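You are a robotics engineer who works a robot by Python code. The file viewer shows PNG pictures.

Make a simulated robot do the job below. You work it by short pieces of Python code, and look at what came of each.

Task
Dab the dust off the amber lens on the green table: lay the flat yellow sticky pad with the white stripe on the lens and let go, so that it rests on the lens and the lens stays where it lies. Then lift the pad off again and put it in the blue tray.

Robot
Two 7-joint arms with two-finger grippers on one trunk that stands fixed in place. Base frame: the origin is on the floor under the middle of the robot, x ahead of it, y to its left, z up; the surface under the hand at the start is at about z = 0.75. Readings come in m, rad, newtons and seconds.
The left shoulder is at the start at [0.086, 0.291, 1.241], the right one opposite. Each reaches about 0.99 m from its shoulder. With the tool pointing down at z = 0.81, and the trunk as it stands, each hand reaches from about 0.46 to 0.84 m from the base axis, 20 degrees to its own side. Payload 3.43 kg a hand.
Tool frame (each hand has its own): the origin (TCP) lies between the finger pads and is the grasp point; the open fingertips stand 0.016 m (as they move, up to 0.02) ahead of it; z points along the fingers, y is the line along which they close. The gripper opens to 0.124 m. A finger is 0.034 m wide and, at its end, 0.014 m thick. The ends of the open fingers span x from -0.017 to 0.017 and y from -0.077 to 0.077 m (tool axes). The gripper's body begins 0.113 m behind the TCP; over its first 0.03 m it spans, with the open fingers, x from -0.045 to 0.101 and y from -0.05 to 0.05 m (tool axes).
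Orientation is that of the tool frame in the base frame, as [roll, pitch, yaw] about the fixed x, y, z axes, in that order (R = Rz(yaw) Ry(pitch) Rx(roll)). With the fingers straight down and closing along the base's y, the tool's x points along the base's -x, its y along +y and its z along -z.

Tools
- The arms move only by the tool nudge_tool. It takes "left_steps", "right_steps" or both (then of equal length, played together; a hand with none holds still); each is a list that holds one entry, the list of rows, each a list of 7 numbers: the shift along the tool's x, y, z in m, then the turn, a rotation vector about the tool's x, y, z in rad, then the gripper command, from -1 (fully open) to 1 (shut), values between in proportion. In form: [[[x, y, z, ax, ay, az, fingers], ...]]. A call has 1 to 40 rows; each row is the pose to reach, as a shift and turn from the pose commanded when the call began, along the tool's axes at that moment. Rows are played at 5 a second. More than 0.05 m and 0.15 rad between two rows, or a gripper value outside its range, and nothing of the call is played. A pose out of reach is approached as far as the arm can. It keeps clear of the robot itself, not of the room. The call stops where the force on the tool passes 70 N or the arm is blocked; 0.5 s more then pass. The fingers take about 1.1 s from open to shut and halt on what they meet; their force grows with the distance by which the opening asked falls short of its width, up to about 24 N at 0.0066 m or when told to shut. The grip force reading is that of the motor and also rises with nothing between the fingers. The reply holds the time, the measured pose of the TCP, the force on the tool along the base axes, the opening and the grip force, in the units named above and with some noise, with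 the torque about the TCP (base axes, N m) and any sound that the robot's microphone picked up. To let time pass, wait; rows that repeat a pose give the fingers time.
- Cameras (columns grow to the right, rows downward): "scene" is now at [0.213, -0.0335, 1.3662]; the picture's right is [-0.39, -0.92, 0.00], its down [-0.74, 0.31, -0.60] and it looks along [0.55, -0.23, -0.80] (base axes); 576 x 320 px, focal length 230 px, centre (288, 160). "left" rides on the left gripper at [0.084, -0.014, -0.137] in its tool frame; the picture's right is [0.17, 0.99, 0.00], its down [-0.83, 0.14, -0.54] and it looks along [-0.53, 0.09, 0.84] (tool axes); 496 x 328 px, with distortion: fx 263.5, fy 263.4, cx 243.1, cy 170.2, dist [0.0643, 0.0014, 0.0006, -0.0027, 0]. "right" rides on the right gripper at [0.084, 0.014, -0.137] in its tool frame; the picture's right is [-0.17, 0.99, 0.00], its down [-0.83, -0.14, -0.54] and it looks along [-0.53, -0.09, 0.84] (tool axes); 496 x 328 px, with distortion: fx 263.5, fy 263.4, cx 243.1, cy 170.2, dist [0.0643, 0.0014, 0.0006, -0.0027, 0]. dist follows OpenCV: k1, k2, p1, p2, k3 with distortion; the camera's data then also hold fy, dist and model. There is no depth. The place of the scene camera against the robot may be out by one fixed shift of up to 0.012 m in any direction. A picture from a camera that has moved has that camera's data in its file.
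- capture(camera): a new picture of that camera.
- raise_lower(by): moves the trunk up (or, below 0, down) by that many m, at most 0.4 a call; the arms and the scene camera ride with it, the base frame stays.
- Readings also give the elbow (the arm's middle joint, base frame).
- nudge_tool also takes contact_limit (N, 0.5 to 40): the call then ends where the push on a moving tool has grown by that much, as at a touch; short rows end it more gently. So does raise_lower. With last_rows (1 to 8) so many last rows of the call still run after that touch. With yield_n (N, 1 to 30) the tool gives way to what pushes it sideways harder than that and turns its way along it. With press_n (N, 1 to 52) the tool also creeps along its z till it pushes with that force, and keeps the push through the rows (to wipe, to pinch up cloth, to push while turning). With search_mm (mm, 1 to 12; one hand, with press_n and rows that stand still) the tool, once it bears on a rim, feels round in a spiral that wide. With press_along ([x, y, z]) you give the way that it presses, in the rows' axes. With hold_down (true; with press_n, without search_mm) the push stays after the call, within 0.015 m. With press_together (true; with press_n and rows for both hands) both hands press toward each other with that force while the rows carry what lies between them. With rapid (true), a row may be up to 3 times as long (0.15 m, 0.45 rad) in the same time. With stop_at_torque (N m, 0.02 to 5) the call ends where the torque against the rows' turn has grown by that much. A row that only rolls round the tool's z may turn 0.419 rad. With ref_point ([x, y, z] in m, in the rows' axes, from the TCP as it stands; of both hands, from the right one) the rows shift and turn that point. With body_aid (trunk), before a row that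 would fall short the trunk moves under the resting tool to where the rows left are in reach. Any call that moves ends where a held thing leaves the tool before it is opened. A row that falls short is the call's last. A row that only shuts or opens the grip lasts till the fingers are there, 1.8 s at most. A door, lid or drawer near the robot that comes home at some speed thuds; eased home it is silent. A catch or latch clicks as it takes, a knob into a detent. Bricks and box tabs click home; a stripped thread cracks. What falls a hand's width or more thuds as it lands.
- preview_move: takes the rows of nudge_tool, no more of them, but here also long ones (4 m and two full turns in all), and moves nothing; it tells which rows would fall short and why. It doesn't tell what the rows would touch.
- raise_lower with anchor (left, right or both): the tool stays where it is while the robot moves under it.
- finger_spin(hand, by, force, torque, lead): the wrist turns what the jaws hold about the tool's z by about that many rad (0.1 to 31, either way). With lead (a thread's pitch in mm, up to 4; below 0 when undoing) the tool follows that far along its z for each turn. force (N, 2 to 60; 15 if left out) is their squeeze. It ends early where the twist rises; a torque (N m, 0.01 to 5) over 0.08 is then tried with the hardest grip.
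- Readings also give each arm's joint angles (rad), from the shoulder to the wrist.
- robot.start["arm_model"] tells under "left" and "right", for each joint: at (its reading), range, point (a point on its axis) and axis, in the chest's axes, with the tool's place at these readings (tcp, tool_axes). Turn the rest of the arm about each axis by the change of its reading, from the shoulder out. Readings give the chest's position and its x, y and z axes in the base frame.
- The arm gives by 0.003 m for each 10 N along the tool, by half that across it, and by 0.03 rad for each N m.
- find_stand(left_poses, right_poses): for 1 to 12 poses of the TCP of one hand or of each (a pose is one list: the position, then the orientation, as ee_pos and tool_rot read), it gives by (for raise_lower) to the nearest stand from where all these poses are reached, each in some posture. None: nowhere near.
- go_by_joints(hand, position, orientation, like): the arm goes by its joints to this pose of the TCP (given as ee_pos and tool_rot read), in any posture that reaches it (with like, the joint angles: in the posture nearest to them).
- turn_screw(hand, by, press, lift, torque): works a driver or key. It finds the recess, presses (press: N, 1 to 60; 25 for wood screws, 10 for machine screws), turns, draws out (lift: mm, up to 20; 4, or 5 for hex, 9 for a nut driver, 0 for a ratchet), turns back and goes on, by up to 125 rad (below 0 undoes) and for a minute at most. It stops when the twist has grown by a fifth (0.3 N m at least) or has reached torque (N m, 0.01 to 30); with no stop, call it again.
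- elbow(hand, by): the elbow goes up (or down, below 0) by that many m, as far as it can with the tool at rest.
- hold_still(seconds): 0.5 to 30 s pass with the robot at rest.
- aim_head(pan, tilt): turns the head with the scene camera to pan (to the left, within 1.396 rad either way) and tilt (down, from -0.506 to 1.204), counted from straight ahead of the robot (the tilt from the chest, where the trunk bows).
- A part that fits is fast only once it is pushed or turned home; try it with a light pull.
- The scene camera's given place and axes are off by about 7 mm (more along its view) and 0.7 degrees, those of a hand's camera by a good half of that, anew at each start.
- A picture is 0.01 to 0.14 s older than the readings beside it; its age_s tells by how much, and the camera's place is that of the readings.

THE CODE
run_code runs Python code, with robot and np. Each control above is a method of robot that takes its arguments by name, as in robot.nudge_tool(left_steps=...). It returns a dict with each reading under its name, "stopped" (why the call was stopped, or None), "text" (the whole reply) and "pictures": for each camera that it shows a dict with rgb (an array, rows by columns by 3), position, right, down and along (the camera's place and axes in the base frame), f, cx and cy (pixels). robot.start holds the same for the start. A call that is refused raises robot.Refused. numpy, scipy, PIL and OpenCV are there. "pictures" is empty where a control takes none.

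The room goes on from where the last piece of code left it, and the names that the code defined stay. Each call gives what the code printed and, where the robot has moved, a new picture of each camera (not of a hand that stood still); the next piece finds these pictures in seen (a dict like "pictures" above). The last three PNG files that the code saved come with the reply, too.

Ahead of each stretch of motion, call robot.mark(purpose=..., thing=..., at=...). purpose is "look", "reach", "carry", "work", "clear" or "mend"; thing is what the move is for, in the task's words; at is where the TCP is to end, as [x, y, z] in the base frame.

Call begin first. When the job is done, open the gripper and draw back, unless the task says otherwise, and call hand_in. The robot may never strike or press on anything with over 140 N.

Request:
begin()

```text
The code runs in /workdir/runs/start0.
time_s: 0.0
left_ee_pos: [0.432, -0.0347, 1.1454]
left_tool_rot: [-3.141, 0.001, -3.141]
left_contact_force: [1.0, 0.1, -0.7]
left_torque: [-0.01, -0.01, -0.03]
left_grip_width: 0.1239
left_finger_force: 0.0
left_joint angles: [2.73, -0.021, -1.566, 1.717, -1.461, 0.609, -2.939]
left_elbow: [0.397, 0.2514, 1.4631]
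right_ee_pos: [0.4799, -0.3947, 1.0662]
right_tool_rot: [3.141, 0.0, -3.141]
right_contact_force: [0.3, -0.2, -0.4]
right_torque: [0.03, -0.01, -0.01]
right_grip_width: 0.1243
right_finger_force: 0.0
right_joint angles: [0.028, 2.368, 0.541, 2.101, -1.086, 0.506, 2.646]
right_elbow: [0.2494, -0.5462, 1.4776]
trunk travel left (down, up): [-0.397, 0.194]
chest position: [0.0684, -0.0003, 1.2527]
chest axes: [[0.8571, 0.0, -0.5152], [0.0, 1.0, 0.0], [0.5152, 0.0, 0.8571]]
head pan, tilt: [-0.4, 0.929]
at 0 s; pictures: scene, right, left
```

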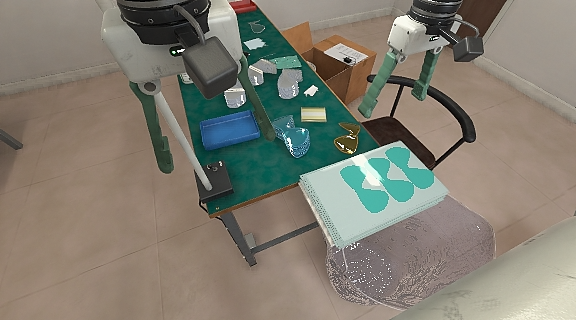

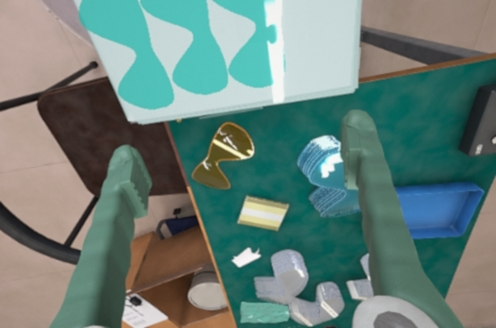

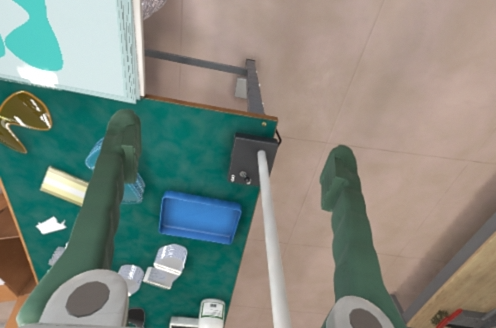

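```python
from PIL import Image
import cv2
S=robot.start
print(S.keys())
P0=S['pictures']
for k,p in P0.items():
    print(k,{a:(b if a!='rgb' else b.shape) for a,b in p.items()})
def crop(p,box,sc,name):
    im=Image.fromarray(p['rgb']).crop(box)
    im=im.resize((im.width*sc,im.height*sc),Image.BICUBIC); im.save(name)
crop(P0['scene'],(180,60,400,200),5,'a.png')
crop(P0['right'],(160,100,360,280),5,'b.png')
crop(P0['left'],(0,70,260,260),4,'c.png')
print(S['arm_model'])
```

```text
dict_keys(['stopped', 'text', 'time_s', 'left_ee_pos', 'left_tool_rot', 'left_contact_force', 'left_torque', 'left_grip_width', 'left_finger_force', 'left_joint angles', 'left_elbow', 'right_ee_pos', 'right_tool_rot', 'right_contact_force', 'right_torque', 'right_grip_width', 'right_finger_force', 'right_joint angles', 'right_elbow', 'trunk travel left (down, up)', 'chest position', 'chest axes', 'head pan, tilt', 'pictures', 'arm_model'])
scene {'position': array([ 0.213 , -0.0335,  1.3662]), 'right': array([-0.3888, -0.9213,  0.    ]), 'down': array([-0.738 ,  0.3114, -0.5987]), 'along': array([ 0.5516, -0.2328, -0.801 ]), 'f': 229.5, 'cx': 288.0, 'cy': 160.0, 'age_s': 0.033, 'rgb': (320, 576, 3)}
right {'position': array([ 0.3989, -0.3807,  1.2045]), 'right': array([ 1.651e-01,  9.863e-01, -1.000e-04]), 'down': array([ 0.8305, -0.139 ,  0.5395]), 'along': array([ 0.5321, -0.0892, -0.8419]), 'f': 263.5, 'cx': 243.1, 'cy': 170.2, 'fy': 263.4, 'dist': array([ 0.0643,  0.0014,  0.0006, -0.0027,  0.    ]), 'model': 'radial', 'age_s': 0.021, 'rgb': (328, 496, 3)}
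left {'position': array([ 0.3484, -0.0479,  1.2837]), 'right': array([-1.645e-01,  9.863e-01,  5.000e-04]), 'down': array([0.8314, 0.1384, 0.538 ]), 'along': array([ 0.5306,  0.0889, -0.8429]), 'f': 263.5, 'cx': 243.1, 'cy': 170.2, 'fy': 263.4, 'dist': array([ 0.0643,  0.0014,  0.0006, -0.0027,  0.    ]), 'model': 'radial', 'age_s': 0.034, 'rgb': (328, 496, 3)}
{'left': {'at': [2.72952, -0.02025, -1.56539, 1.71688, -1.45997, 0.60929, -2.93931], 'range': [[-1.15192, 2.96706], [-0.40143, 2.56563], [-2.56563, 2.56563], [0.03491, 2.51327], [-1.46608, 1.46608], [-2.00713, 2.00713], [-3.00197, 3.00197]], 'point': [[0.02, 0.216, 0.0], [0.02, 0.291, 0.0], [0.0662, 0.2886, 0.1058], [0.1736, 0.2511, 0.352], [0.1667, -0.0254, 0.3399], [0.2392, -0.0346, 0.3067], [0.2675, -0.0345, 0.2595]], 'axis': [[0.0, -1.0, 0.0], [-0.9163, 0.0, 0.4004], [-0.4004, 0.0203, -0.9161], [0.9163, -0.0055, -0.4005], [-0.3942, 0.1655, -0.904], [0.1721, 0.9795, 0.1043], [-0.5148, -0.0008, 0.8573]], 'slides': [False, False, False, False, False, False, False], 'tcp': [0.3653, -0.0344, 0.0966], 'tool_axes': [[-0.8573, 0.0004, -0.5148], [-0.0001, 1.0, 0.0009], [0.5148, 0.0008, -0.8573]]}, 'right': {'at': [0.02827, 2.36928, 0.54158, 2.1005, -1.08559, 0.50545, 2.64679], 'range': [[-1.15192, 2.96706], [-0.40143, 2.56563], [-2.56563, 2.56563], [0.03491, 2.51327], [-1.46608, 1.46608], [-2.00713, 2.00713], [-3.00197, 3.00197]], 'point': [[0.02, -0.2161, 0.0], [0.02, -0.291, 0.0], [0.0177, -0.3715, 0.0827], [0.0394, -0.5476, 0.2878], [0.2562, -0.3764, 0.3055], [0.3217, -0.3949, 0.263], [0.35, -0.3949, 0.2158]], 'axis': [[0.0, -1.0, 0.0], [-0.9996, 0.0, -0.0283], [-0.0203, -0.6978, 0.716], [-0.5323, 0.6137, 0.5831], [0.4102, -0.4156, 0.8118], [0.4069, 0.88, 0.2449], [0.5155, 0.0001, -0.8569]], 'slides': [False, False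, False, False, False, False, False], 'tcp': [0.448, -0.3949, 0.053], 'tool_axes': [[-0.8569, 0.0001, -0.5155], [0.0, 1.0, 0.0002], [0.5155, 0.0001, -0.8569]]}}
at 0 s; pictures: a.png, b.png, c.png
```

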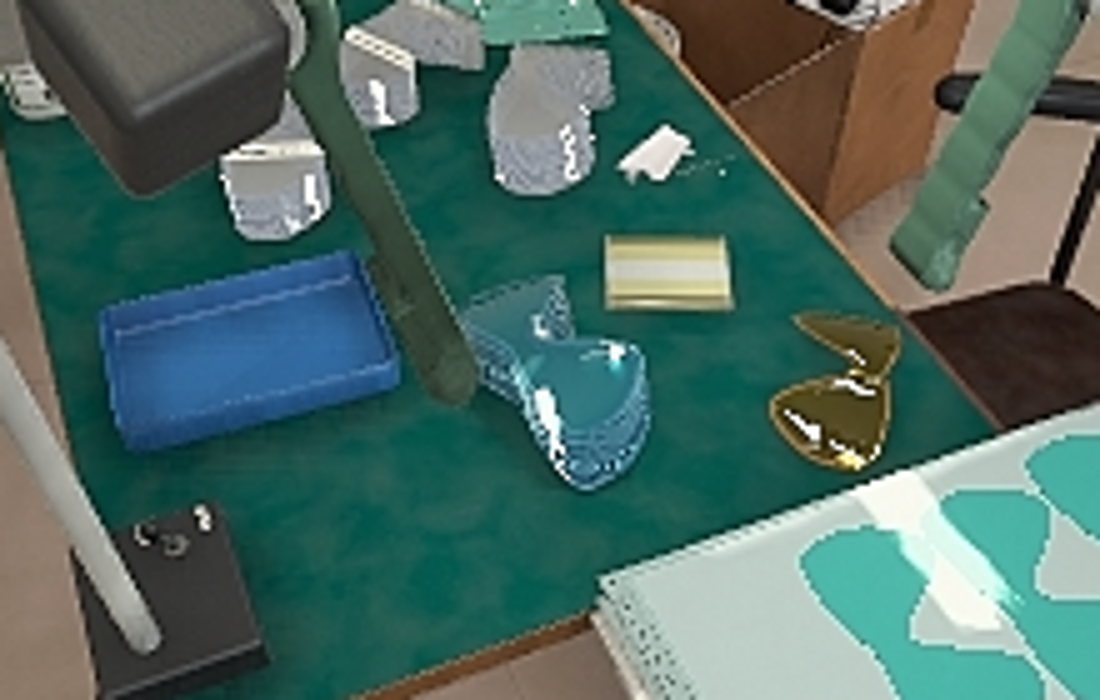

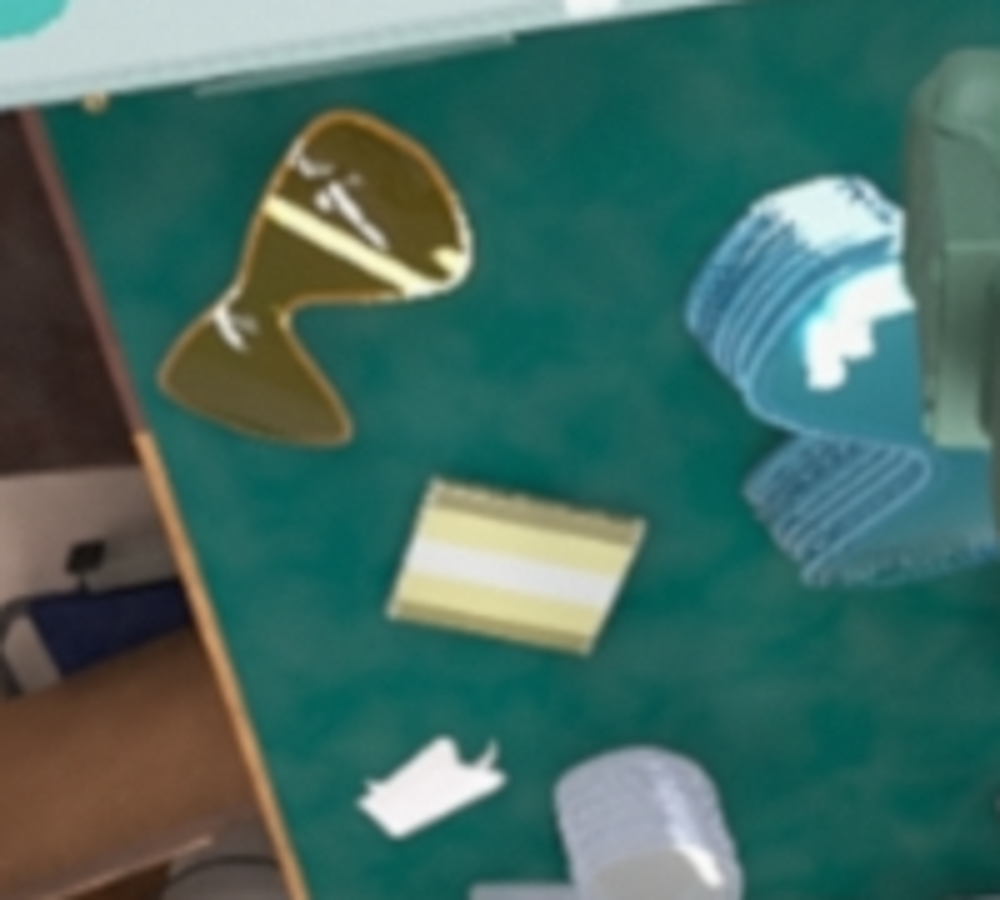

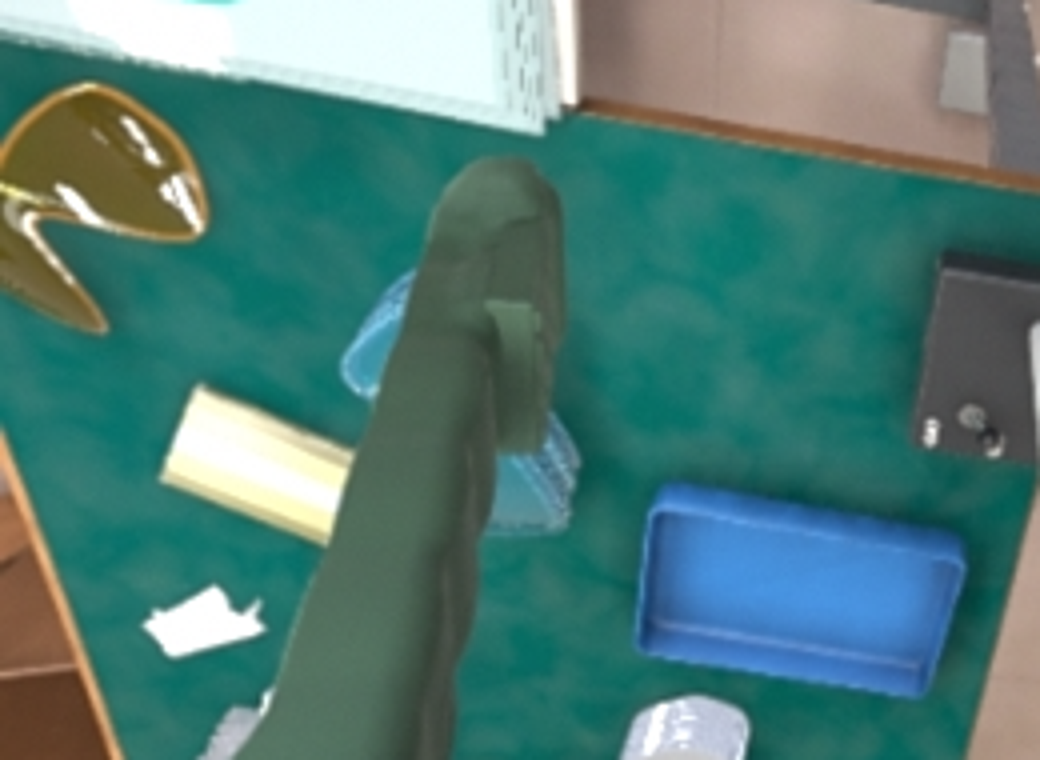

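```python
from scipy.spatial.transform import Rotation as Rot
def ray(p,u,v):
    if 'dist' in p:
        K=np.array([[p['f'],0,p['cx']],[0,p['fy'],p['cy']],[0,0,1.]])
        x,y=cv2.undistortPoints(np.array([[[u,v]]],float),K,np.array(p['dist'],float))[0,0]
    else:
        x=(u-p['cx'])/p['f'];y=(v-p['cy'])/p['f']
    d=p['right']*x+p['down']*y+p['along']
    return np.array(p['position']),d/np.linalg.norm(d)
def proj(p,X):
    X=np.atleast_2d(X)-p['position']
    c=np.stack([X@p['right'],X@p['down'],X@p['along']],1)
    if 'dist' in p:
        K=np.array([[p['f'],0,p['cx']],[0,p['fy'],p['cy']],[0,0,1.]])
        return cv2.projectPoints(c,np.zeros(3),np.zeros(3),K,np.array(p['dist'],float))[0][:,0]
    return c[:,:2]/c[:,2:]*p['f']+[p['cx'],p['cy']]
def onz(p,u,v,z):
    o,d=ray(p,u,v);return o+d*(z-o[2])/d[2]
def tri(obs):
    A=np.zeros((3,3));b=np.zeros(3);rs=[ray(*o) for o in obs]
    for o,d in rs:
        M=np.eye(3)-np.outer(d,d);A+=M;b+=M@o
    X=np.linalg.solve(A,b)
    return X.round(4),[round(float(np.linalg.norm(np.cross(X-o,d))),4) for o,d in rs]
s=lambda x,y:(P0['scene'],180+x/5-.5,60+y/5-.5)
r=lambda x,y:(P0['right'],160+x/5-.5,100+y/5-.5)
l=lambda x,y:(P0['left'],x/4-.5,70+y/4-.5)
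print('pad near right',tri([s(735,308),r(433,480),l(198,384)]))
print('pad far right',tri([s(725,236),r(388,615),l(161,480)]))
print('pad near left',tri([s(606,308),r(647,520)]))
print('pad far left',tri([s(606,236),r(590,656)]))
print('paper',tri([s(668,124),r(398,838),l(175,658)]))
print('lens far tip',tri([s(795,316),r(348,442),l(104,332)]))
print('lens near lobe left',tri([s(771,412),r(468,270),l(206,230)]))
print('lens near end',tri([s(860,470),r(340,110),l(88,82)]))
print('lens notch',tri([s(855,372),r(285,310),l(24,215)]))
print('lens far right',tri([s(900,328),r(160,380)]))
print('tray',tri([s(100,312),l(925,695)]),tri([s(355,252),l(638,650)]),tri([s(125,425),l(965,545)]),tri([s(398,362),l(655,498)]))
for z in (0.75,):
    for q in [r(433,480),r(388,615),r(647,520),r(590,656),r(348,442),r(160,380),r(340,110),r(468,270)]:
        print(onz(*q,z).round(4))
```

```text
pad near right (array([ 0.7544, -0.432 ,  0.7437]), [0.0073, 0.0026, 0.0067])
pad far right (array([ 0.8289, -0.4649,  0.7458]), [0.0089, 0.0028, 0.0076])
pad near left (array([ 0.8105, -0.3408,  0.7271]), [0.0008, 0.0008])
pad far left (array([ 0.8881, -0.3758,  0.7305]), [0.001, 0.001])
paper (array([ 0.9815, -0.4872,  0.7491]), [0.0072, 0.0035, 0.0065])
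lens far tip (array([ 0.7178, -0.4621,  0.7569]), [0.0078, 0.0031, 0.0071])
lens near lobe left (array([ 0.6478, -0.4015,  0.75  ]), [0.007, 0.003, 0.0066])
lens near end (array([ 0.5783, -0.4372,  0.746 ]), [0.0104, 0.0028, 0.0081])
lens notch (array([ 0.6474, -0.4721,  0.7634]), [0.0105, 0.0033, 0.0084])
lens far right (array([ 0.6983, -0.5436,  0.7274]), [0.0025, 0.0025])
tray (array([1.0846, 0.0357, 0.6208]), [0.0063, 0.0063]) (array([ 0.7249, -0.1364,  0.9294]), [0.0058, 0.0058]) (array([0.7078, 0.0139, 0.8568]), [0.0072, 0.0072]) (array([ 0.6793, -0.1423,  0.8783]), [0.0051, 0.0051])
[ 0.7519 -0.4332  0.75  ]
[ 0.8272 -0.4666  0.75  ]
[ 0.7898 -0.3428  0.75  ]
[ 0.8692 -0.376   0.75  ]
[ 0.7256 -0.4658  0.75  ]
[ 0.6814 -0.5362  0.75  ]
[ 0.5771 -0.4395  0.75  ]
[ 0.6509 -0.403   0.75  ]
at 0 s; pictures: none, as the robot has not moved
```

```python
robot.mark(purpose="look",thing="green table and the pole beside the blue tray",at=list(S['right_ee_pos']))
R1=robot.aim_head(pan=-0.4,tilt=0.55)
print(R1['text'])
P1=robot.capture(camera='scene')['pictures']['scene']
crop(P1,(0,0,576,320),2,'a.png')
```

```text
time_s: 1.2
left_ee_pos: [0.432, -0.0347, 1.1454]
left_tool_rot: [-3.141, 0.001, -3.141]
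left_contact_force: [0.2, 0.2, -0.9]
left_torque: [-0.04, -0.01, 0.01]
left_grip_width: 0.1239
left_finger_force: 0.0
left_joint angles: [2.73, -0.021, -1.566, 1.717, -1.461, 0.609, -2.939]
left_elbow: [0.397, 0.2514, 1.4631]
right_ee_pos: [0.4799, -0.3947, 1.0662]
right_tool_rot: [3.141, 0.0, -3.141]
right_contact_force: [-0.2, 0.4, -0.1]
right_torque: [-0.03, -0.01, 0.01]
right_grip_width: 0.1243
right_finger_force: 0.0
right_joint angles: [0.028, 2.368, 0.541, 2.101, -1.086, 0.506, 2.648]
right_elbow: [0.2494, -0.5462, 1.4776]
trunk travel left (down, up): [-0.397, 0.194]
chest position: [0.0684, -0.0003, 1.2527]
chest axes: [[0.8571, 0.0, -0.5152], [0.0, 1.0, 0.0], [0.5152, 0.0, 0.8571]]
head pan, tilt: [-0.4, 0.55]
at 1 s; pictures: scene, a.png
```

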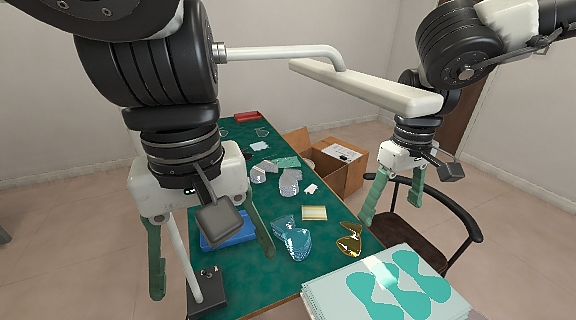

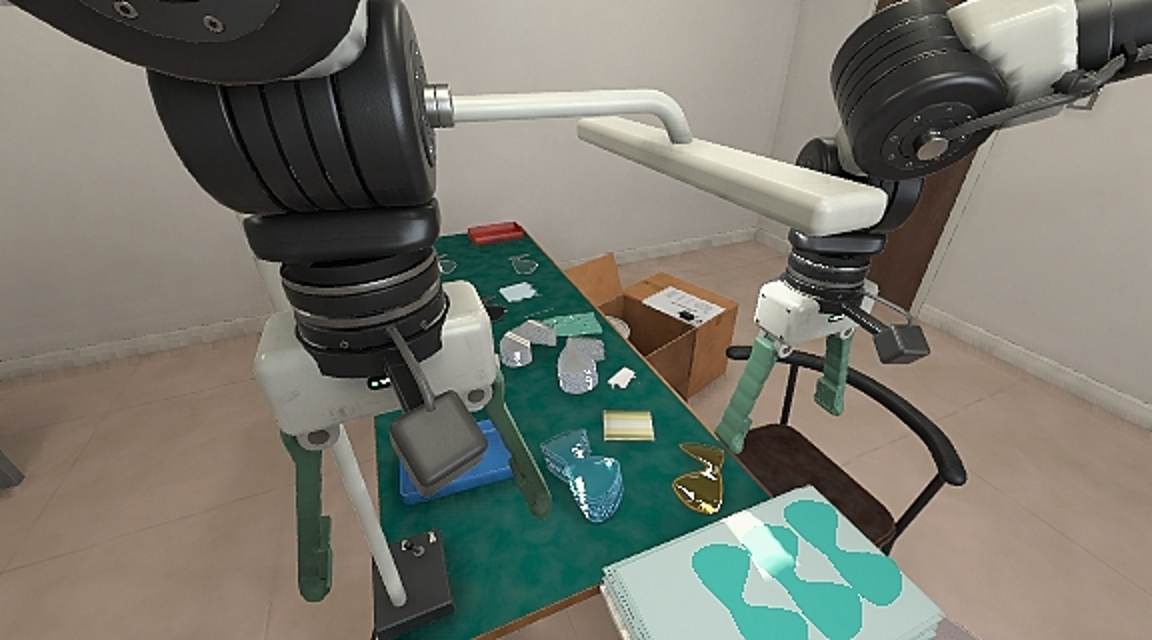

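```python
print({a:b for a,b in P1.items() if a!='rgb'})
def avg(cam,n=6):
    ps=[robot.capture(camera=cam)['pictures'][cam] for _ in range(n)]
    p=dict(ps[-1]);p['rgb']=np.mean([q['rgb'].astype(float) for q in ps],0).round().astype(np.uint8)
    for k in('position','right','down','along'):p[k]=np.mean([q[k] for q in ps],0)
    return p
P1=avg('scene');PR0=avg('right');PL0=avg('left')
crop(P1,(200,20,480,140),4,'a.png')
crop(P1,(270,190,390,270),9,'b.png')
crop(PR0,(180,110,310,240),8,'c.png')
print('pole base',tri([s(145,642),(P0['left'],262,153)]))
for z in (0.77,0.78,0.79): print(onz(*s(145,642),z),onz(P0['left'],262,153,z))
print('tray rim left cam');
for q in [l(925,695),l(638,650),l(965,545),l(655,498)]: print(onz(*q,0.785).round(3))
print('tray scene')
for q in [s(100,312),s(355,252),s(125,425),s(398,362)]: print(onz(*q,0.785).round(3))
```

```text
{'position': array([ 0.2324, -0.0416,  1.4032]), 'right': array([-0.3888, -0.9213,  0.    ]), 'down': array([-0.4813,  0.2031, -0.8527]), 'along': array([ 0.7856, -0.3315, -0.5224]), 'f': 229.5, 'cx': 288.0, 'cy': 160.0, 'age_s': 0.018}
pole base (array([0.6344, 0.0495, 0.7462]), [0.0052, 0.0052])
[0.62004823 0.05124392 0.77      ] [0.6201779  0.04022667 0.77      ]
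[0.61322085 0.04982252 0.78      ] [0.61488731 0.03851114 0.78      ]
[0.60639347 0.04840112 0.79      ] [0.60959671 0.03679561 0.79      ]
tray rim left cam
[0.899 0.01  0.785]
[ 0.887 -0.18   0.785]
[0.765 0.016 0.785]
[ 0.759 -0.17   0.785]
tray scene
[0.896 0.025 0.785]
[ 0.886 -0.164  0.785]
[0.781 0.029 0.785]
[ 0.765 -0.157  0.785]
at 1 s; pictures: a.png, b.png, c.png
```

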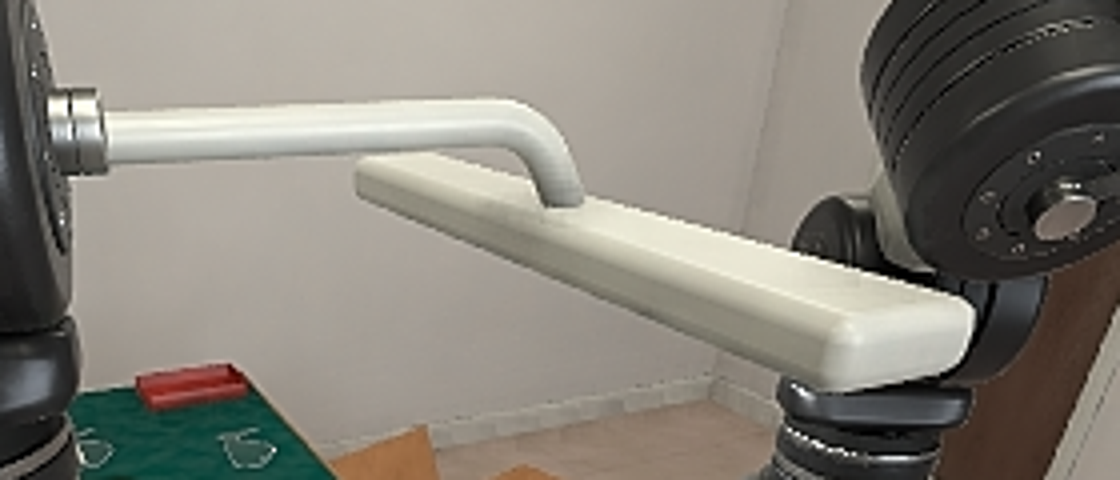

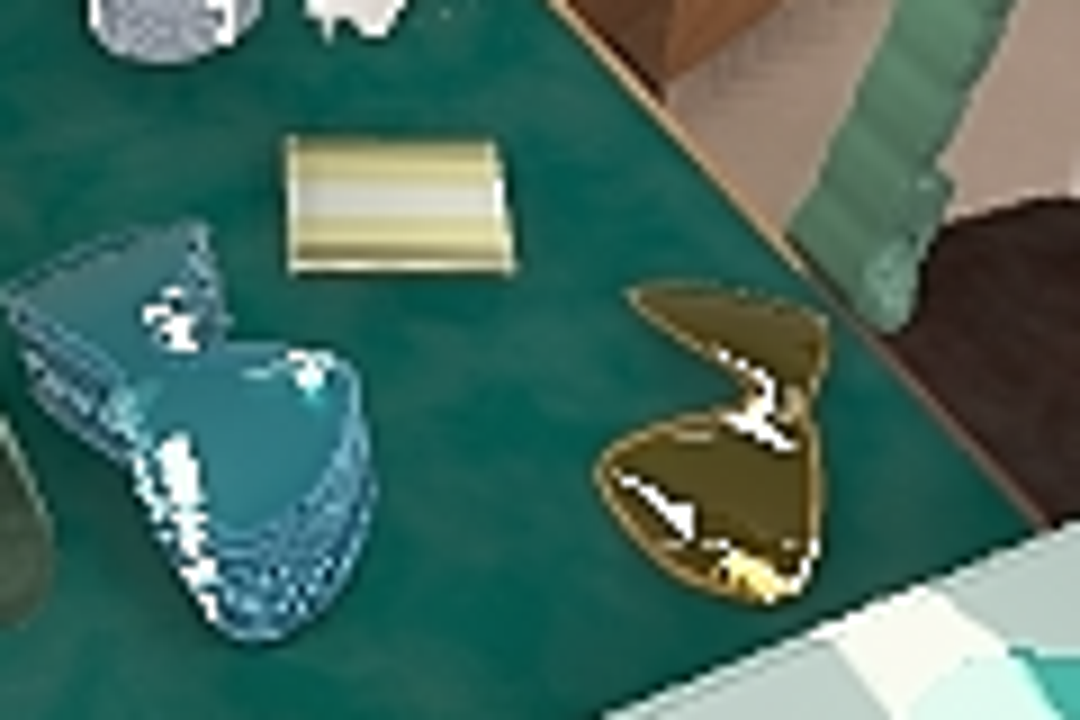

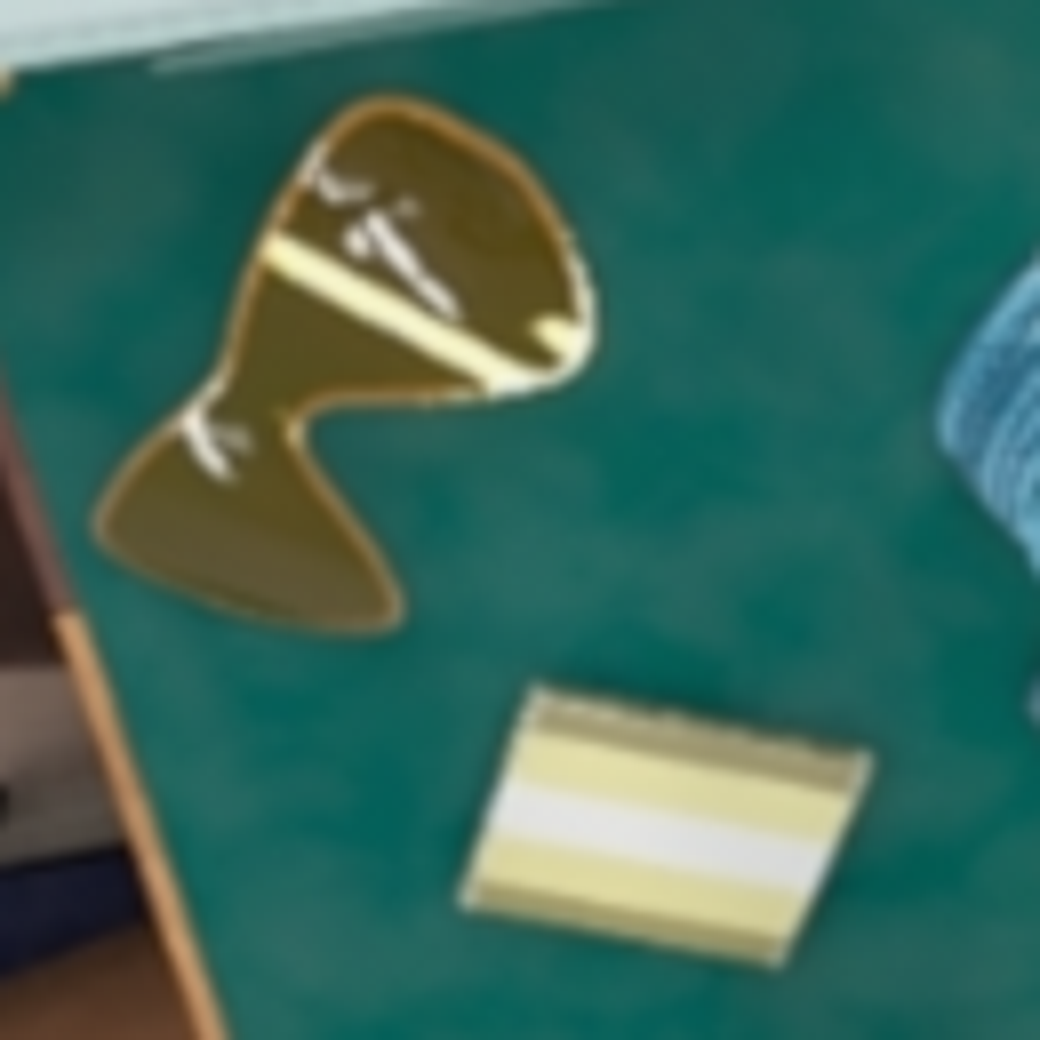

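```python
a=lambda x,y:(P1,200+x/4-.5,20+y/4-.5)
for z in (1.30,1.33,1.35,1.36,1.37):
    A=onz(*a(110,138),z);B=onz(*a(490,124),z)
    d=(B-A)/np.linalg.norm(B-A)
    print(z,A.round(3),B.round(3),'x at y=.045',(A+d*(0.045-A[1])/d[1]).round(3))
for z in (1.30,1.31,1.32,1.33):
    print(z,[onz(*a(*q),z).round(3)[:2].tolist() for q in [(560,203),(358,158),(430,150),(840,322),(975,298)]])
o,d=ray(*a(840,392));print(o,d)
crop(P0['scene'],(300,0,576,100),4,'a.png')
```

```text
1.3 [ 1.124 -0.186  1.3  ] [ 1.088 -0.546  1.3  ] x at y=.045 [1.148 0.045 1.3  ]
1.33 [ 0.865 -0.144  1.33 ] [ 0.839 -0.399  1.33 ] x at y=.045 [0.884 0.045 1.33 ]
1.35 [ 0.692 -0.116  1.35 ] [ 0.673 -0.302  1.35 ] x at y=.045 [0.709 0.045 1.35 ]
1.36 [ 0.606 -0.102  1.36 ] [ 0.59  -0.253  1.36 ] x at y=.045 [0.621 0.045 1.36 ]
1.37 [ 0.519 -0.088  1.37 ] [ 0.508 -0.204  1.37 ] x at y=.045 [0.533 0.045 1.37 ]
1.3 [[0.717, -0.379], [0.931, -0.34], [0.949, -0.41], [0.476, -0.342], [0.479, -0.419]]
1.31 [[0.67, -0.346], [0.863, -0.311], [0.879, -0.374], [0.452, -0.313], [0.455, -0.382]]
1.32 [[0.623, -0.314], [0.795, -0.282], [0.81, -0.339], [0.428, -0.284], [0.431, -0.346]]
1.33 [[0.576, -0.281], [0.728, -0.253], [0.74, -0.303], [0.405, -0.255], [0.407, -0.309]]
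[ 0.2324 -0.0416  1.4032] [ 0.58341885 -0.7473635  -0.31791546]
at 1 s; pictures: a.png
```

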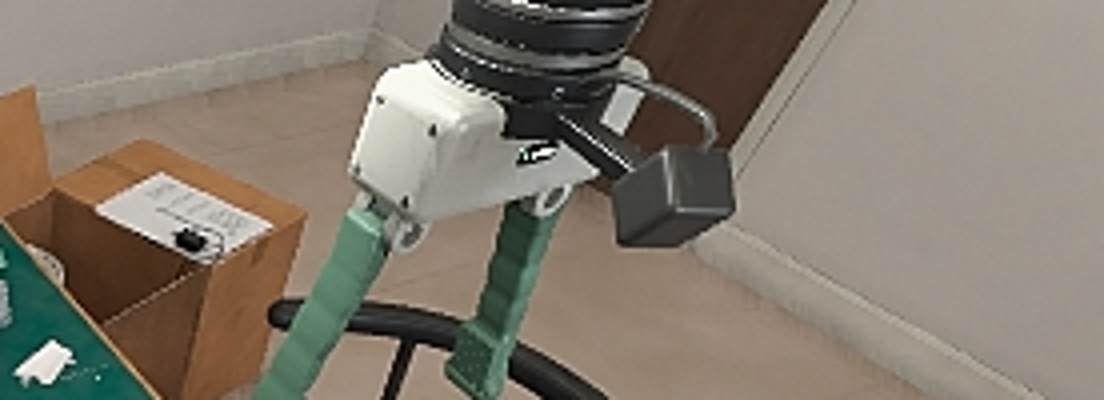

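```python
AM=S['arm_model']['right']
def fk(q,cp=None,ca=None,M=AM):
    cp=np.array(S['chest position']) if cp is None else np.array(cp)
    ca=np.array(S['chest axes']) if ca is None else np.array(ca)
    R=np.eye(3);t=np.zeros(3);pts=[];ax=[]
    for i in range(7):
        p=np.array(M['point'][i]);w=np.array(M['axis'][i]);w=w/np.linalg.norm(w)
        pts.append(R@p+t);ax.append(R@w)
        Ri=Rot.from_rotvec(w*(q[i]-M['at'][i])).as_matrix()
        t=R@(p-Ri@p)+t;R=R@Ri
    tcp=R@np.array(M['tcp'])+t;T=R@np.array(M['tool_axes']).T
    C=ca.T
    return C@tcp+cp,C@T,np.array(pts)@C.T+cp,np.array(ax)@C.T
q0=np.array(S['right_joint angles'])
print([x.round(3) for x in fk(q0)[:3]])
def Rdown(yawdeg,tilt=0):
    # tilt>0: fingers lean away from robot (about tool y)
    return (Rot.from_euler('z',yawdeg,degrees=True)*Rot.from_euler('y',-tilt,degrees=True)).as_matrix()@np.diag([-1.,1,-1])
def pose(p,R): return list(map(float,p))+list(map(float,Rot.from_matrix(R).as_euler('xyz')))
poses=[pose([0.81,-0.405,0.77],Rdown(-23)),pose([0.655,-0.46,0.79],Rdown(-41)),pose([0.83,-0.08,0.775],Rdown(0)),pose([0.83,-0.08,0.86],Rdown(0))]
print(robot.find_stand(right_poses=poses)['text'])
def row(p0,R0,p,R,g):
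    return list(map(float,R0.T@(np.array(p)-p0)))+list(map(float,Rot.from_matrix(R0.T@R).as_rotvec()))+[float(g)]
p0=np.array(S['right_ee_pos']);R0=Rot.from_euler('xyz',S['right_tool_rot']).as_matrix()
pv=robot.preview_move(right_steps=[[row(p0,R0,[0.62,-0.48,0.93],Rdown(-15),-1),row(p0,R0,[0.81,-0.405,0.85],Rdown(-23),-1),row(p0,R0,[0.81,-0.405,0.77],Rdown(-23),-1),row(p0,R0,[0.655,-0.46,0.80],Rdown(-41),-1),row(p0,R0,[0.83,-0.08,0.78],Rdown(0),-1)]])
print(pv)
```

```text
[array([ 0.479, -0.395,  1.067]), array([[-1.   ,  0.   , -0.001],
       [ 0.   ,  1.   ,  0.001],
       [ 0.001,  0.001, -1.   ]]), array([[ 0.086, -0.216,  1.242],
       [ 0.086, -0.291,  1.242],
       [ 0.126, -0.372,  1.314],
       [ 0.25 , -0.548,  1.479],
       [ 0.445, -0.377,  1.382],
       [ 0.479, -0.396,  1.312],
       [ 0.479, -0.396,  1.257]])]
by: None
{'stopped': None, 'text': 'right hand would fall short: row 2, 3, 4, 5 (row 2: joint 2, 5 at its end (1 is at the shoulder); short by 0.123 m and 0.07 rad; no clear posture reaches the last pose from here; with body_aid the robot looks for a place from which the rows are in reach)', 'right hand would fall short': 'row 2, 3, 4, 5 (row 2: joint 2, 5 at its end (1 is at the shoulder); short by 0.123 m and 0.07 rad; no clear posture reaches the last pose from here; with body_aid the robot looks for a place from which the rows are in reach)', 'pictures': {}}
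at 1 s; pictures: scene
```

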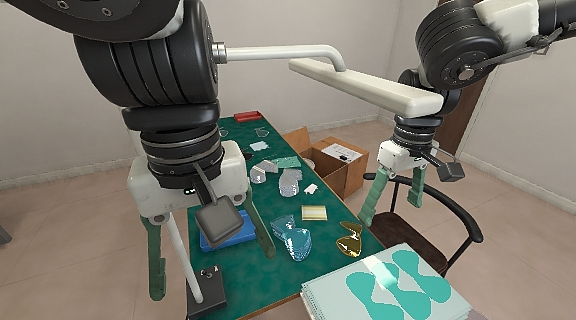

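```python
for flip in (0,1):
  for t in (10,15,20,25,30,35):
    F=np.diag([-1.,-1,1]) if flip else np.eye(3)
    poses=[pose([0.81,-0.405,0.77],Rdown(-23,t)@F),pose([0.81,-0.405,0.83],Rdown(-23,t)@F),pose([0.655,-0.46,0.79],Rdown(-41,t)@F),pose([0.83,-0.08,0.775],Rdown(0,t)@F),pose([0.83,-0.08,0.85],Rdown(0,t)@F)]
    print(flip,t,robot.find_stand(right_poses=poses)['text'])
from scipy.optimize import least_squares
lo,hi=np.array(AM['range']).T
def ik(p,R,qi,dz=0,w=0.003):
    cp=np.array(S['chest position'])+[0,0,dz]
    def f(q):
        t,T,_,_=fk(q,cp)
        return np.r_[t-p,0.3*Rot.from_matrix(T@R.T).as_rotvec(),w*(q-qi)]
    r_=least_squares(f,np.clip(qi,lo+1e-3,hi-1e-3),bounds=(lo,hi))
    t,T,pts,_=fk(r_.x,cp)
    return r_.x,np.linalg.norm(t-p),pts
def lampd(pts):
    ps=np.concatenate([np.linspace(pts[i],pts[i+1],15) for i in range(2,6)])
    d=np.maximum(np.maximum(np.array([0.40,-0.325,1.295])-ps,ps-np.array([0.78,-0.25,1.335])),0)
    return np.linalg.norm(d,axis=1).min()
for dz in (0,-0.1,-0.2):
  for t in (15,25):
    q=q0.copy();print('dz',dz,'tilt',t)
    for p,y in [([0.55,-0.46,0.98],-10),([0.68,-0.45,0.90],-20),([0.81,-0.405,0.77],-23),([0.655,-0.46,0.79],-41),([0.75,-0.3,0.87],-20),([0.83,-0.08,0.86],0),([0.83,-0.08,0.775],0)]:
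        q,e,pts=ik(np.array(p),Rdown(y,t),q,dz)
        print('  ',p,q.round(2),round(e,3),pts[3].round(2),round(lampd(pts),3))
```

```text
0 10 by: None
0 15 by: -0.2
0 20 by: -0.3
0 25 by: -0.3
0 30 by: -0.3
0 35 by: -0.3
1 10 by: -0.2
1 15 by: -0.2
1 20 by: -0.3
1 25 by: -0.3
1 30 by: -0.3
1 35 by: -0.3
dz 0 tilt 15
   [0.55, -0.46, 0.98] [-0.14  2.23  0.45  2.04 -0.92  0.06  2.68] 0.0 [ 0.26 -0.59  1.42] 0.117
   [0.68, -0.45, 0.9] [-0.56  2.5   0.56  1.55 -0.77  0.14  2.8 ] 0.0 [ 0.38 -0.51  1.36] 0.12
   [0.81, -0.405, 0.77] [-1.15  2.57  1.24  0.99 -0.9  -0.08  2.42] 0.039 [ 0.42 -0.48  1.19] 0.154
   [0.655, -0.46, 0.79] [-1.11  2.35  1.26  1.4  -1.13 -0.25  2.9 ] 0.0 [ 0.38 -0.54  1.21] 0.199
   [0.75, -0.3, 0.87] [-1.14  2.57  1.59  1.29 -1.29 -0.3   2.58] 0.021 [ 0.42 -0.47  1.21] 0.11
   [0.83, -0.08, 0.86] [-1.15  2.57  1.5   1.48 -0.88 -0.27  2.34] 0.128 [ 0.42 -0.47  1.2 ] 0.126
   [0.83, -0.08, 0.775] [-1.15  2.57  1.32  1.47 -0.71 -0.24  2.34] 0.15 [ 0.42 -0.47  1.19] 0.153
dz 0 tilt 25
   [0.55, -0.46, 0.98] [-0.1   2.14  0.43  2.18 -0.89 -0.19  2.7 ] 0.0 [ 0.24 -0.61  1.4 ] 0.121
   [0.68, -0.45, 0.9] [-0.54  2.44  0.56  1.7  -0.73 -0.13  2.85] 0.0 [ 0.37 -0.53  1.36] 0.124
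   [0.81, -0.405, 0.77] [-1.15  2.57  1.18  1.07 -0.8  -0.23  2.48] 0.024 [ 0.42 -0.48  1.19] 0.155
   [0.655, -0.46, 0.79] [-1.13  2.34  1.24  1.54 -1.1  -0.49  3.  ] 0.0 [ 0.37 -0.55  1.2 ] 0.204
   [0.75, -0.3, 0.87] [-1.15  2.57  1.55  1.39 -1.24 -0.48  2.66] 0.01 [ 0.42 -0.47  1.2 ] 0.119
   [0.83, -0.08, 0.86] [-1.15  2.57  1.45  1.52 -0.78 -0.39  2.31] 0.115 [ 0.42 -0.47  1.2 ] 0.133
   [0.83, -0.08, 0.775] [-1.15  2.57  1.27  1.51 -0.6  -0.36  2.31] 0.14 [ 0.42 -0.48  1.19] 0.154
dz -0.1 tilt 15
   [0.55, -0.46, 0.98] [ 0.07  2.27  0.48  2.01 -1.06  0.27  2.66] 0.0 [ 0.23 -0.58  1.36] 0.108
   [0.68, -0.45, 0.9] [-0.36  2.51  0.56  1.57 -0.89  0.28  2.78] 0.0 [ 0.35 -0.51  1.32] 0.121
   [0.81, -0.405, 0.77] [-1.13  2.57  1.58  0.94 -1.2  -0.22  2.29] 0.024 [ 0.42 -0.47  1.11] 0.217
   [0.655, -0.46, 0.79] [-1.11  2.29  1.6   1.47 -1.47 -0.31  2.89] 0.0 [ 0.36 -0.56  1.12] 0.213
   [0.75, -0.3, 0.87] [-0.95  2.57  1.56  1.33 -1.42 -0.18  2.65] 0.02 [ 0.42 -0.47  1.17] 0.114
   [0.83, -0.08, 0.86] [-1.05  2.57  1.58  1.51 -1.03 -0.22  2.4 ] 0.119 [ 0.43 -0.47  1.14] 0.16
   [0.83, -0.08, 0.775] [-1.15  2.57  1.53  1.48 -0.91 -0.28  2.33] 0.125 [ 0.42 -0.47  1.1 ] 0.218
dz -0.1 tilt 25
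   [0.55, -0.46, 0.98] [ 0.14  2.17  0.47  2.16 -1.04  0.04  2.72] 0.0 [ 0.2  -0.6   1.34] 0.111
   [0.68, -0.45, 0.9] [-0.33  2.44  0.56  1.75 -0.85  0.01  2.85] 0.0 [ 0.34 -0.53  1.32] 0.126
   [0.81, -0.405, 0.77] [-1.15  2.57  1.56  1.02 -1.13 -0.37  2.34] 0.006 [ 0.42 -0.47  1.1 ] 0.221
   [0.655, -0.46, 0.79] [-1.15  2.27  1.6   1.61 -1.46 -0.51  3.  ] 0.002 [ 0.36 -0.56  1.11] 0.217
   [0.75, -0.3, 0.87] [-0.99  2.57  1.59  1.43 -1.41 -0.38  2.73] 0.009 [ 0.43 -0.47  1.16] 0.126
   [0.83, -0.08, 0.86] [-1.1   2.57  1.61  1.55 -0.96 -0.38  2.35] 0.104 [ 0.43 -0.47  1.12] 0.176
   [0.83, -0.08, 0.775] [-1.15  2.57  1.49  1.53 -0.81 -0.39  2.31] 0.112 [ 0.42 -0.47  1.1 ] 0.222
dz -0.2 tilt 15
   [0.55, -0.46, 0.98] [ 0.22  2.35  0.5   1.9  -1.17  0.49  2.58] 0.0 [ 0.2  -0.55  1.3 ] 0.097
   [0.68, -0.45, 0.9] [-0.2   2.55  0.56  1.52 -1.01  0.45  2.72] 0.0 [ 0.33 -0.49  1.27] 0.121
   [0.81, -0.405, 0.77] [-0.96  2.57  1.54  0.97 -1.34 -0.14  2.34] 0.023 [ 0.42 -0.47  1.07] 0.229
   [0.655, -0.46, 0.79] [-0.74  2.31  1.29  1.53 -1.47 -0.06  2.97] 0.0 [ 0.36 -0.55  1.11] 0.207
   [0.75, -0.3, 0.87] [-0.74  2.57  1.46  1.35 -1.47 -0.01  2.68] 0.025 [ 0.41 -0.47  1.14] 0.121
   [0.83, -0.08, 0.86] [-0.88  2.57  1.56  1.52 -1.11 -0.11  2.48] 0.119 [ 0.42 -0.47  1.09] 0.174
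   [0.83, -0.08, 0.775] [-1.02  2.57  1.58  1.51 -1.05 -0.21  2.41] 0.118 [ 0.43 -0.47  1.04] 0.247
dz -0.2 tilt 25
   [0.55, -0.46, 0.98] [ 0.3   2.25  0.52  2.06 -1.15  0.28  2.67] 0.0 [ 0.17 -0.58  1.28] 0.103
   [0.68, -0.45, 0.9] [-0.15  2.47  0.57  1.71 -0.96  0.19  2.82] 0.0 [ 0.31 -0.52  1.27] 0.128
   [0.81, -0.405, 0.77] [-0.98  2.57  1.56  1.05 -1.3  -0.31  2.4 ] 0.005 [ 0.43 -0.47  1.06] 0.234
   [0.655, -0.46, 0.79] [-0.79  2.27  1.36  1.64 -1.47 -0.26  3.  ] 0.011 [ 0.35 -0.57  1.1 ] 0.217
   [0.75, -0.3, 0.87] [-0.76  2.57  1.5   1.45 -1.47 -0.2   2.77] 0.013 [ 0.41 -0.47  1.13] 0.131
   [0.83, -0.08, 0.86] [-0.91  2.57  1.59  1.57 -1.06 -0.26  2.45] 0.104 [ 0.42 -0.47  1.08] 0.187
   [0.83, -0.08, 0.775] [-1.07  2.57  1.6   1.55 -0.98 -0.36  2.37] 0.103 [ 0.43 -0.47  1.03] 0.263
at 1 s; pictures: scene
```

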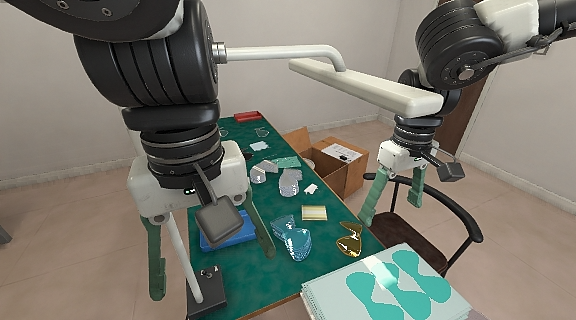

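```python
def ik3(p,R,qi,q3,dz=0):
    cp=np.array(S['chest position'])+[0,0,dz]
    def f(q):
        t,T,_,_=fk(q,cp)
        return np.r_[t-p,0.3*Rot.from_matrix(T@R.T).as_rotvec(),0.3*(q[2]-q3)]
    r_=least_squares(f,np.clip(qi,lo+1e-3,hi-1e-3),bounds=(lo,hi))
    t,T,pts,_=fk(r_.x,cp)
    return r_.x,np.linalg.norm(r_.fun),pts
keys=[([0.81,-0.405,0.77],-23),([0.655,-0.46,0.79],-41),([0.83,-0.09,0.86],0),([0.83,-0.09,0.775],0)]
for dz in (0,-0.2):
  for t in (15,22):
    print('dz',dz,'tilt',t)
    for p,y in keys:
      for q3 in (-1.8,-1.3,-0.8,-0.3):
        best=min([ik3(np.array(p),Rdown(y,t),np.array([1.5,0.4,q3,1.0,-0.8,0.5,q7]),q3,dz) for q7 in (2.5,-2.5)],key=lambda x:x[1])
        q,e,pts=best
        print('  ',p,q.round(2),round(e,3),pts[3].round(2),round(lampd(pts),3))
```

```text
dz 0 tilt 15
   [0.81, -0.405, 0.77] [ 1.89  0.19 -1.8   0.2  -1.05  0.09  2.07] 0.005 [ 0.46 -0.33  1.15] 0.126
   [0.81, -0.405, 0.77] [ 1.85  0.21 -1.3   0.12 -1.06 -0.3   1.75] 0.006 [ 0.46 -0.34  1.15] 0.127
   [0.81, -0.405, 0.77] [ 1.79  0.24 -0.8   0.17 -0.95 -0.7   1.44] 0.0 [ 0.45 -0.36  1.14] 0.138
   [0.81, -0.405, 0.77] [ 1.57  0.28 -0.3   0.51 -0.78 -1.13  1.15] 0.0 [ 0.42 -0.39  1.08] 0.194
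   [0.655, -0.46, 0.79] [ 1.98  0.8  -1.8   1.39 -1.17 -0.29  2.87] 0.0 [ 0.37 -0.55  1.2 ] 0.204
   [0.655, -0.46, 0.79] [ 1.71  0.8  -1.3   1.34 -1.37 -0.5   2.73] 0.0 [ 0.36 -0.55  1.14] 0.223
   [0.655, -0.46, 0.79] [ 1.44  0.75 -0.81  1.29 -1.47 -0.75  2.54] 0.017 [ 0.33 -0.54  1.07] 0.257
   [0.655, -0.46, 0.79] [ 1.24  0.56 -0.31  1.2  -1.47 -1.1   2.22] 0.041 [ 0.32 -0.49  1.01] 0.275
   [0.83, -0.09, 0.86] [ 2.02 -0.22 -1.8   0.2  -1.15  0.06  2.05] 0.021 [ 0.45 -0.18  1.2 ] 0.099
   [0.83, -0.09, 0.86] [ 1.98 -0.21 -1.3   0.11 -1.15 -0.37  1.74] 0.021 [ 0.45 -0.18  1.2 ] 0.098
   [0.83, -0.09, 0.86] [ 1.95 -0.21 -0.8   0.03 -0.96 -0.78  1.37] 0.013 [ 0.46 -0.19  1.21] 0.094
   [0.83, -0.09, 0.86] [ 1.71 -0.17 -0.3   0.44 -0.57 -1.32  0.87] 0.0 [ 0.45 -0.22  1.12] 0.152
   [0.83, -0.09, 0.775] [ 1.89 -0.21 -1.8   0.19 -1.01  0.01  2.03] 0.032 [ 0.44 -0.18  1.15] 0.133
   [0.83, -0.09, 0.775] [ 1.85 -0.2  -1.3   0.11 -0.98 -0.38  1.68] 0.031 [ 0.45 -0.19  1.15] 0.132
   [0.83, -0.09, 0.775] [ 1.8  -0.19 -0.79  0.08 -0.77 -0.76  1.25] 0.022 [ 0.45 -0.19  1.15] 0.134
   [0.83, -0.09, 0.775] [ 1.71 -0.23 -0.3   0.17 -0.2  -1.08  0.54] 0.004 [ 0.44 -0.19  1.12] 0.156
dz 0 tilt 22
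   [0.81, -0.405, 0.77] [ 1.91  0.4  -1.8   0.7  -0.94 -0.15  2.3 ] 0.0 [ 0.44 -0.41  1.16] 0.136
   [0.81, -0.405, 0.77] [ 1.77  0.42 -1.3   0.64 -1.02 -0.47  1.99] 0.0 [ 0.43 -0.42  1.13] 0.164
   [0.81, -0.405, 0.77] [ 1.61  0.4  -0.8   0.67 -0.99 -0.81  1.67] 0.0 [ 0.41 -0.42  1.09] 0.194
   [0.81, -0.405, 0.77] [ 1.42  0.31 -0.3   0.8  -0.74 -1.17  1.19] 0.0 [ 0.39 -0.4   1.03] 0.232
   [0.655, -0.46, 0.79] [ 1.96  0.82 -1.8   1.49 -1.15 -0.45  2.94] 0.0 [ 0.37 -0.55  1.19] 0.21
   [0.655, -0.46, 0.79] [ 1.67  0.82 -1.3   1.45 -1.34 -0.65  2.8 ] 0.0 [ 0.35 -0.55  1.13] 0.225
   [0.655, -0.46, 0.79] [ 1.39  0.75 -0.8   1.41 -1.47 -0.88  2.62] 0.008 [ 0.32 -0.54  1.06] 0.249
   [0.655, -0.46, 0.79] [ 1.16  0.57 -0.3   1.36 -1.47 -1.19  2.29] 0.027 [ 0.3  -0.49  0.99] 0.286
   [0.83, -0.09, 0.86] [ 2.02 -0.15 -1.8   0.39 -1.08 -0.04  2.15] 0.0 [ 0.46 -0.2   1.2 ] 0.09
   [0.83, -0.09, 0.86] [ 1.94 -0.12 -1.3   0.33 -1.11 -0.46  1.84] 0.0 [ 0.46 -0.21  1.19] 0.101
   [0.83, -0.09, 0.86] [ 1.8  -0.07 -0.8   0.47 -1.03 -0.92  1.54] 0.0 [ 0.46 -0.24  1.15] 0.132
   [0.83, -0.09, 0.86] [ 1.47 -0.19 -0.3   0.85 -0.   -1.43  0.35] 0.0 [ 0.41 -0.21  1.04] 0.217
   [0.83, -0.09, 0.775] [ 1.86 -0.22 -1.8   0.18 -0.94 -0.05  2.03] 0.009 [ 0.44 -0.18  1.15] 0.14
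   [0.83, -0.09, 0.775] [ 1.83 -0.21 -1.3   0.12 -0.89 -0.41  1.65] 0.007 [ 0.44 -0.18  1.15] 0.139
   [0.83, -0.09, 0.775] [ 1.72 -0.14 -0.8   0.28 -0.72 -0.83  1.26] 0.0 [ 0.44 -0.22  1.12] 0.156
   [0.83, -0.09, 0.775] [ 1.46 -0.21 -0.3   0.62  0.06 -1.19  0.31] 0.0 [ 0.4  -0.2   1.04] 0.219
dz -0.2 tilt 15
   [0.81, -0.405, 0.77] [ 2.23  0.35 -1.8   0.57 -1.35  0.06  2.21] 0.0 [ 0.46 -0.39  1.08] 0.216
   [0.81, -0.405, 0.77] [ 2.13  0.34 -1.3   0.42 -1.45 -0.36  2.  ] 0.0 [ 0.46 -0.39  1.06] 0.226
   [0.81, -0.405, 0.77] [ 2.04  0.32 -0.8   0.36 -1.47 -0.82  1.83] 0.001 [ 0.46 -0.39  1.04] 0.255
   [0.81, -0.405, 0.77] [ 1.92  0.3  -0.3   0.43 -1.45 -1.27  1.69] 0.0 [ 0.45 -0.4   1.  ] 0.29
   [0.655, -0.46, 0.79] [ 2.37  0.85 -1.81  1.54 -1.47 -0.08  2.96] 0.008 [ 0.36 -0.56  1.11] 0.212
   [0.655, -0.46, 0.79] [ 2.04  0.99 -1.37  1.6  -1.47 -0.27  2.83] 0.064 [ 0.32 -0.6   1.03] 0.265
   [0.655, -0.46, 0.79] [ 1.65  1.06 -0.88  1.69 -1.47 -0.42  2.7 ] 0.105 [ 0.28 -0.61  0.97] 0.313
   [0.655, -0.46, 0.79] [ 1.26  1.05 -0.41  1.78 -1.47 -0.53  2.58] 0.14 [ 0.24 -0.62  0.91] 0.354
   [0.83, -0.09, 0.86] [ 2.33 -0.21 -1.8   0.25 -1.41  0.2   2.06] 0.025 [ 0.45 -0.18  1.11] 0.192
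   [0.83, -0.09, 0.86] [ 2.29 -0.21 -1.3   0.11 -1.44 -0.3   1.85] 0.028 [ 0.45 -0.18  1.12] 0.182
   [0.83, -0.09, 0.86] [ 2.26 -0.2  -0.8   0.03 -1.36 -0.79  1.64] 0.024 [ 0.45 -0.19  1.12] 0.179
   [0.83, -0.09, 0.86] [ 2.2  -0.19 -0.3   0.03 -1.03 -1.27  1.26] 0.006 [ 0.46 -0.21  1.11] 0.192
   [0.83, -0.09, 0.775] [ 2.2  -0.22 -1.8   0.23 -1.31  0.14  2.06] 0.019 [ 0.45 -0.18  1.07] 0.237
   [0.83, -0.09, 0.775] [ 2.16 -0.21 -1.3   0.1  -1.33 -0.33  1.81] 0.02 [ 0.45 -0.18  1.07] 0.236
   [0.83, -0.09, 0.775] [ 2.13 -0.2  -0.8   0.03 -1.21 -0.8   1.54] 0.014 [ 0.46 -0.19  1.07] 0.231
   [0.83, -0.09, 0.775] [ 1.99 -0.17 -0.3   0.24 -0.97 -1.31  1.22] 0.0 [ 0.46 -0.22  1.03] 0.269
dz -0.2 tilt 22
   [0.81, -0.405, 0.77] [ 2.25  0.49 -1.8   0.93 -1.25 -0.09  2.41] 0.0 [ 0.44 -0.45  1.08] 0.225
   [0.81, -0.405, 0.77] [ 2.07  0.49 -1.3   0.83 -1.42 -0.45  2.22] 0.0 [ 0.44 -0.45  1.04] 0.232
   [0.81, -0.405, 0.77] [ 1.93  0.42 -0.8   0.68 -1.47 -0.84  1.98] 0.011 [ 0.44 -0.43  1.  ] 0.262
   [0.81, -0.405, 0.77] [ 1.81  0.33 -0.3   0.67 -1.47 -1.28  1.77] 0.01 [ 0.45 -0.41  0.96] 0.296
   [0.655, -0.46, 0.79] [ 2.36  0.86 -1.8   1.62 -1.47 -0.2   3.  ] 0.011 [ 0.35 -0.56  1.1 ] 0.214
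   [0.655, -0.46, 0.79] [ 2.02  1.   -1.36  1.68 -1.47 -0.39  2.88] 0.059 [ 0.32 -0.6   1.03] 0.262
   [0.655, -0.46, 0.79] [ 1.63  1.05 -0.87  1.74 -1.47 -0.54  2.72] 0.095 [ 0.28 -0.61  0.96] 0.308
   [0.655, -0.46, 0.79] [ 1.24  1.01 -0.39  1.81 -1.47 -0.67  2.55] 0.128 [ 0.25 -0.61  0.9 ] 0.351
   [0.83, -0.09, 0.86] [ 2.32 -0.23 -1.8   0.23 -1.36  0.14  2.07] 0.0 [ 0.45 -0.17  1.11] 0.198
   [0.83, -0.09, 0.86] [ 2.28 -0.23 -1.3   0.1  -1.38 -0.33  1.84] 0.002 [ 0.45 -0.17  1.11] 0.189
   [0.83, -0.09, 0.86] [ 2.21 -0.16 -0.8   0.19 -1.35 -0.83  1.71] 0.0 [ 0.46 -0.21  1.1 ] 0.185
   [0.83, -0.09, 0.86] [ 2.04 -0.14 -0.3   0.4  -1.31 -1.35  1.56] 0.0 [ 0.47 -0.23  1.05] 0.209
   [0.83, -0.09, 0.775] [ 2.22 -0.1  -1.8   0.52 -1.23  0.03  2.23] 0.0 [ 0.46 -0.22  1.08] 0.222
   [0.83, -0.09, 0.775] [ 2.12 -0.11 -1.3   0.39 -1.32 -0.42  1.96] 0.0 [ 0.46 -0.22  1.05] 0.243
   [0.83, -0.09, 0.775] [ 2.   -0.09 -0.8   0.42 -1.3  -0.89  1.74] 0.0 [ 0.47 -0.23  1.02] 0.261
   [0.83, -0.09, 0.775] [ 1.81 -0.12 -0.3   0.61 -1.14 -1.4   1.42] 0.0 [ 0.46 -0.24  0.96] 0.296
at 1 s; pictures: none, as the robot has not moved
```

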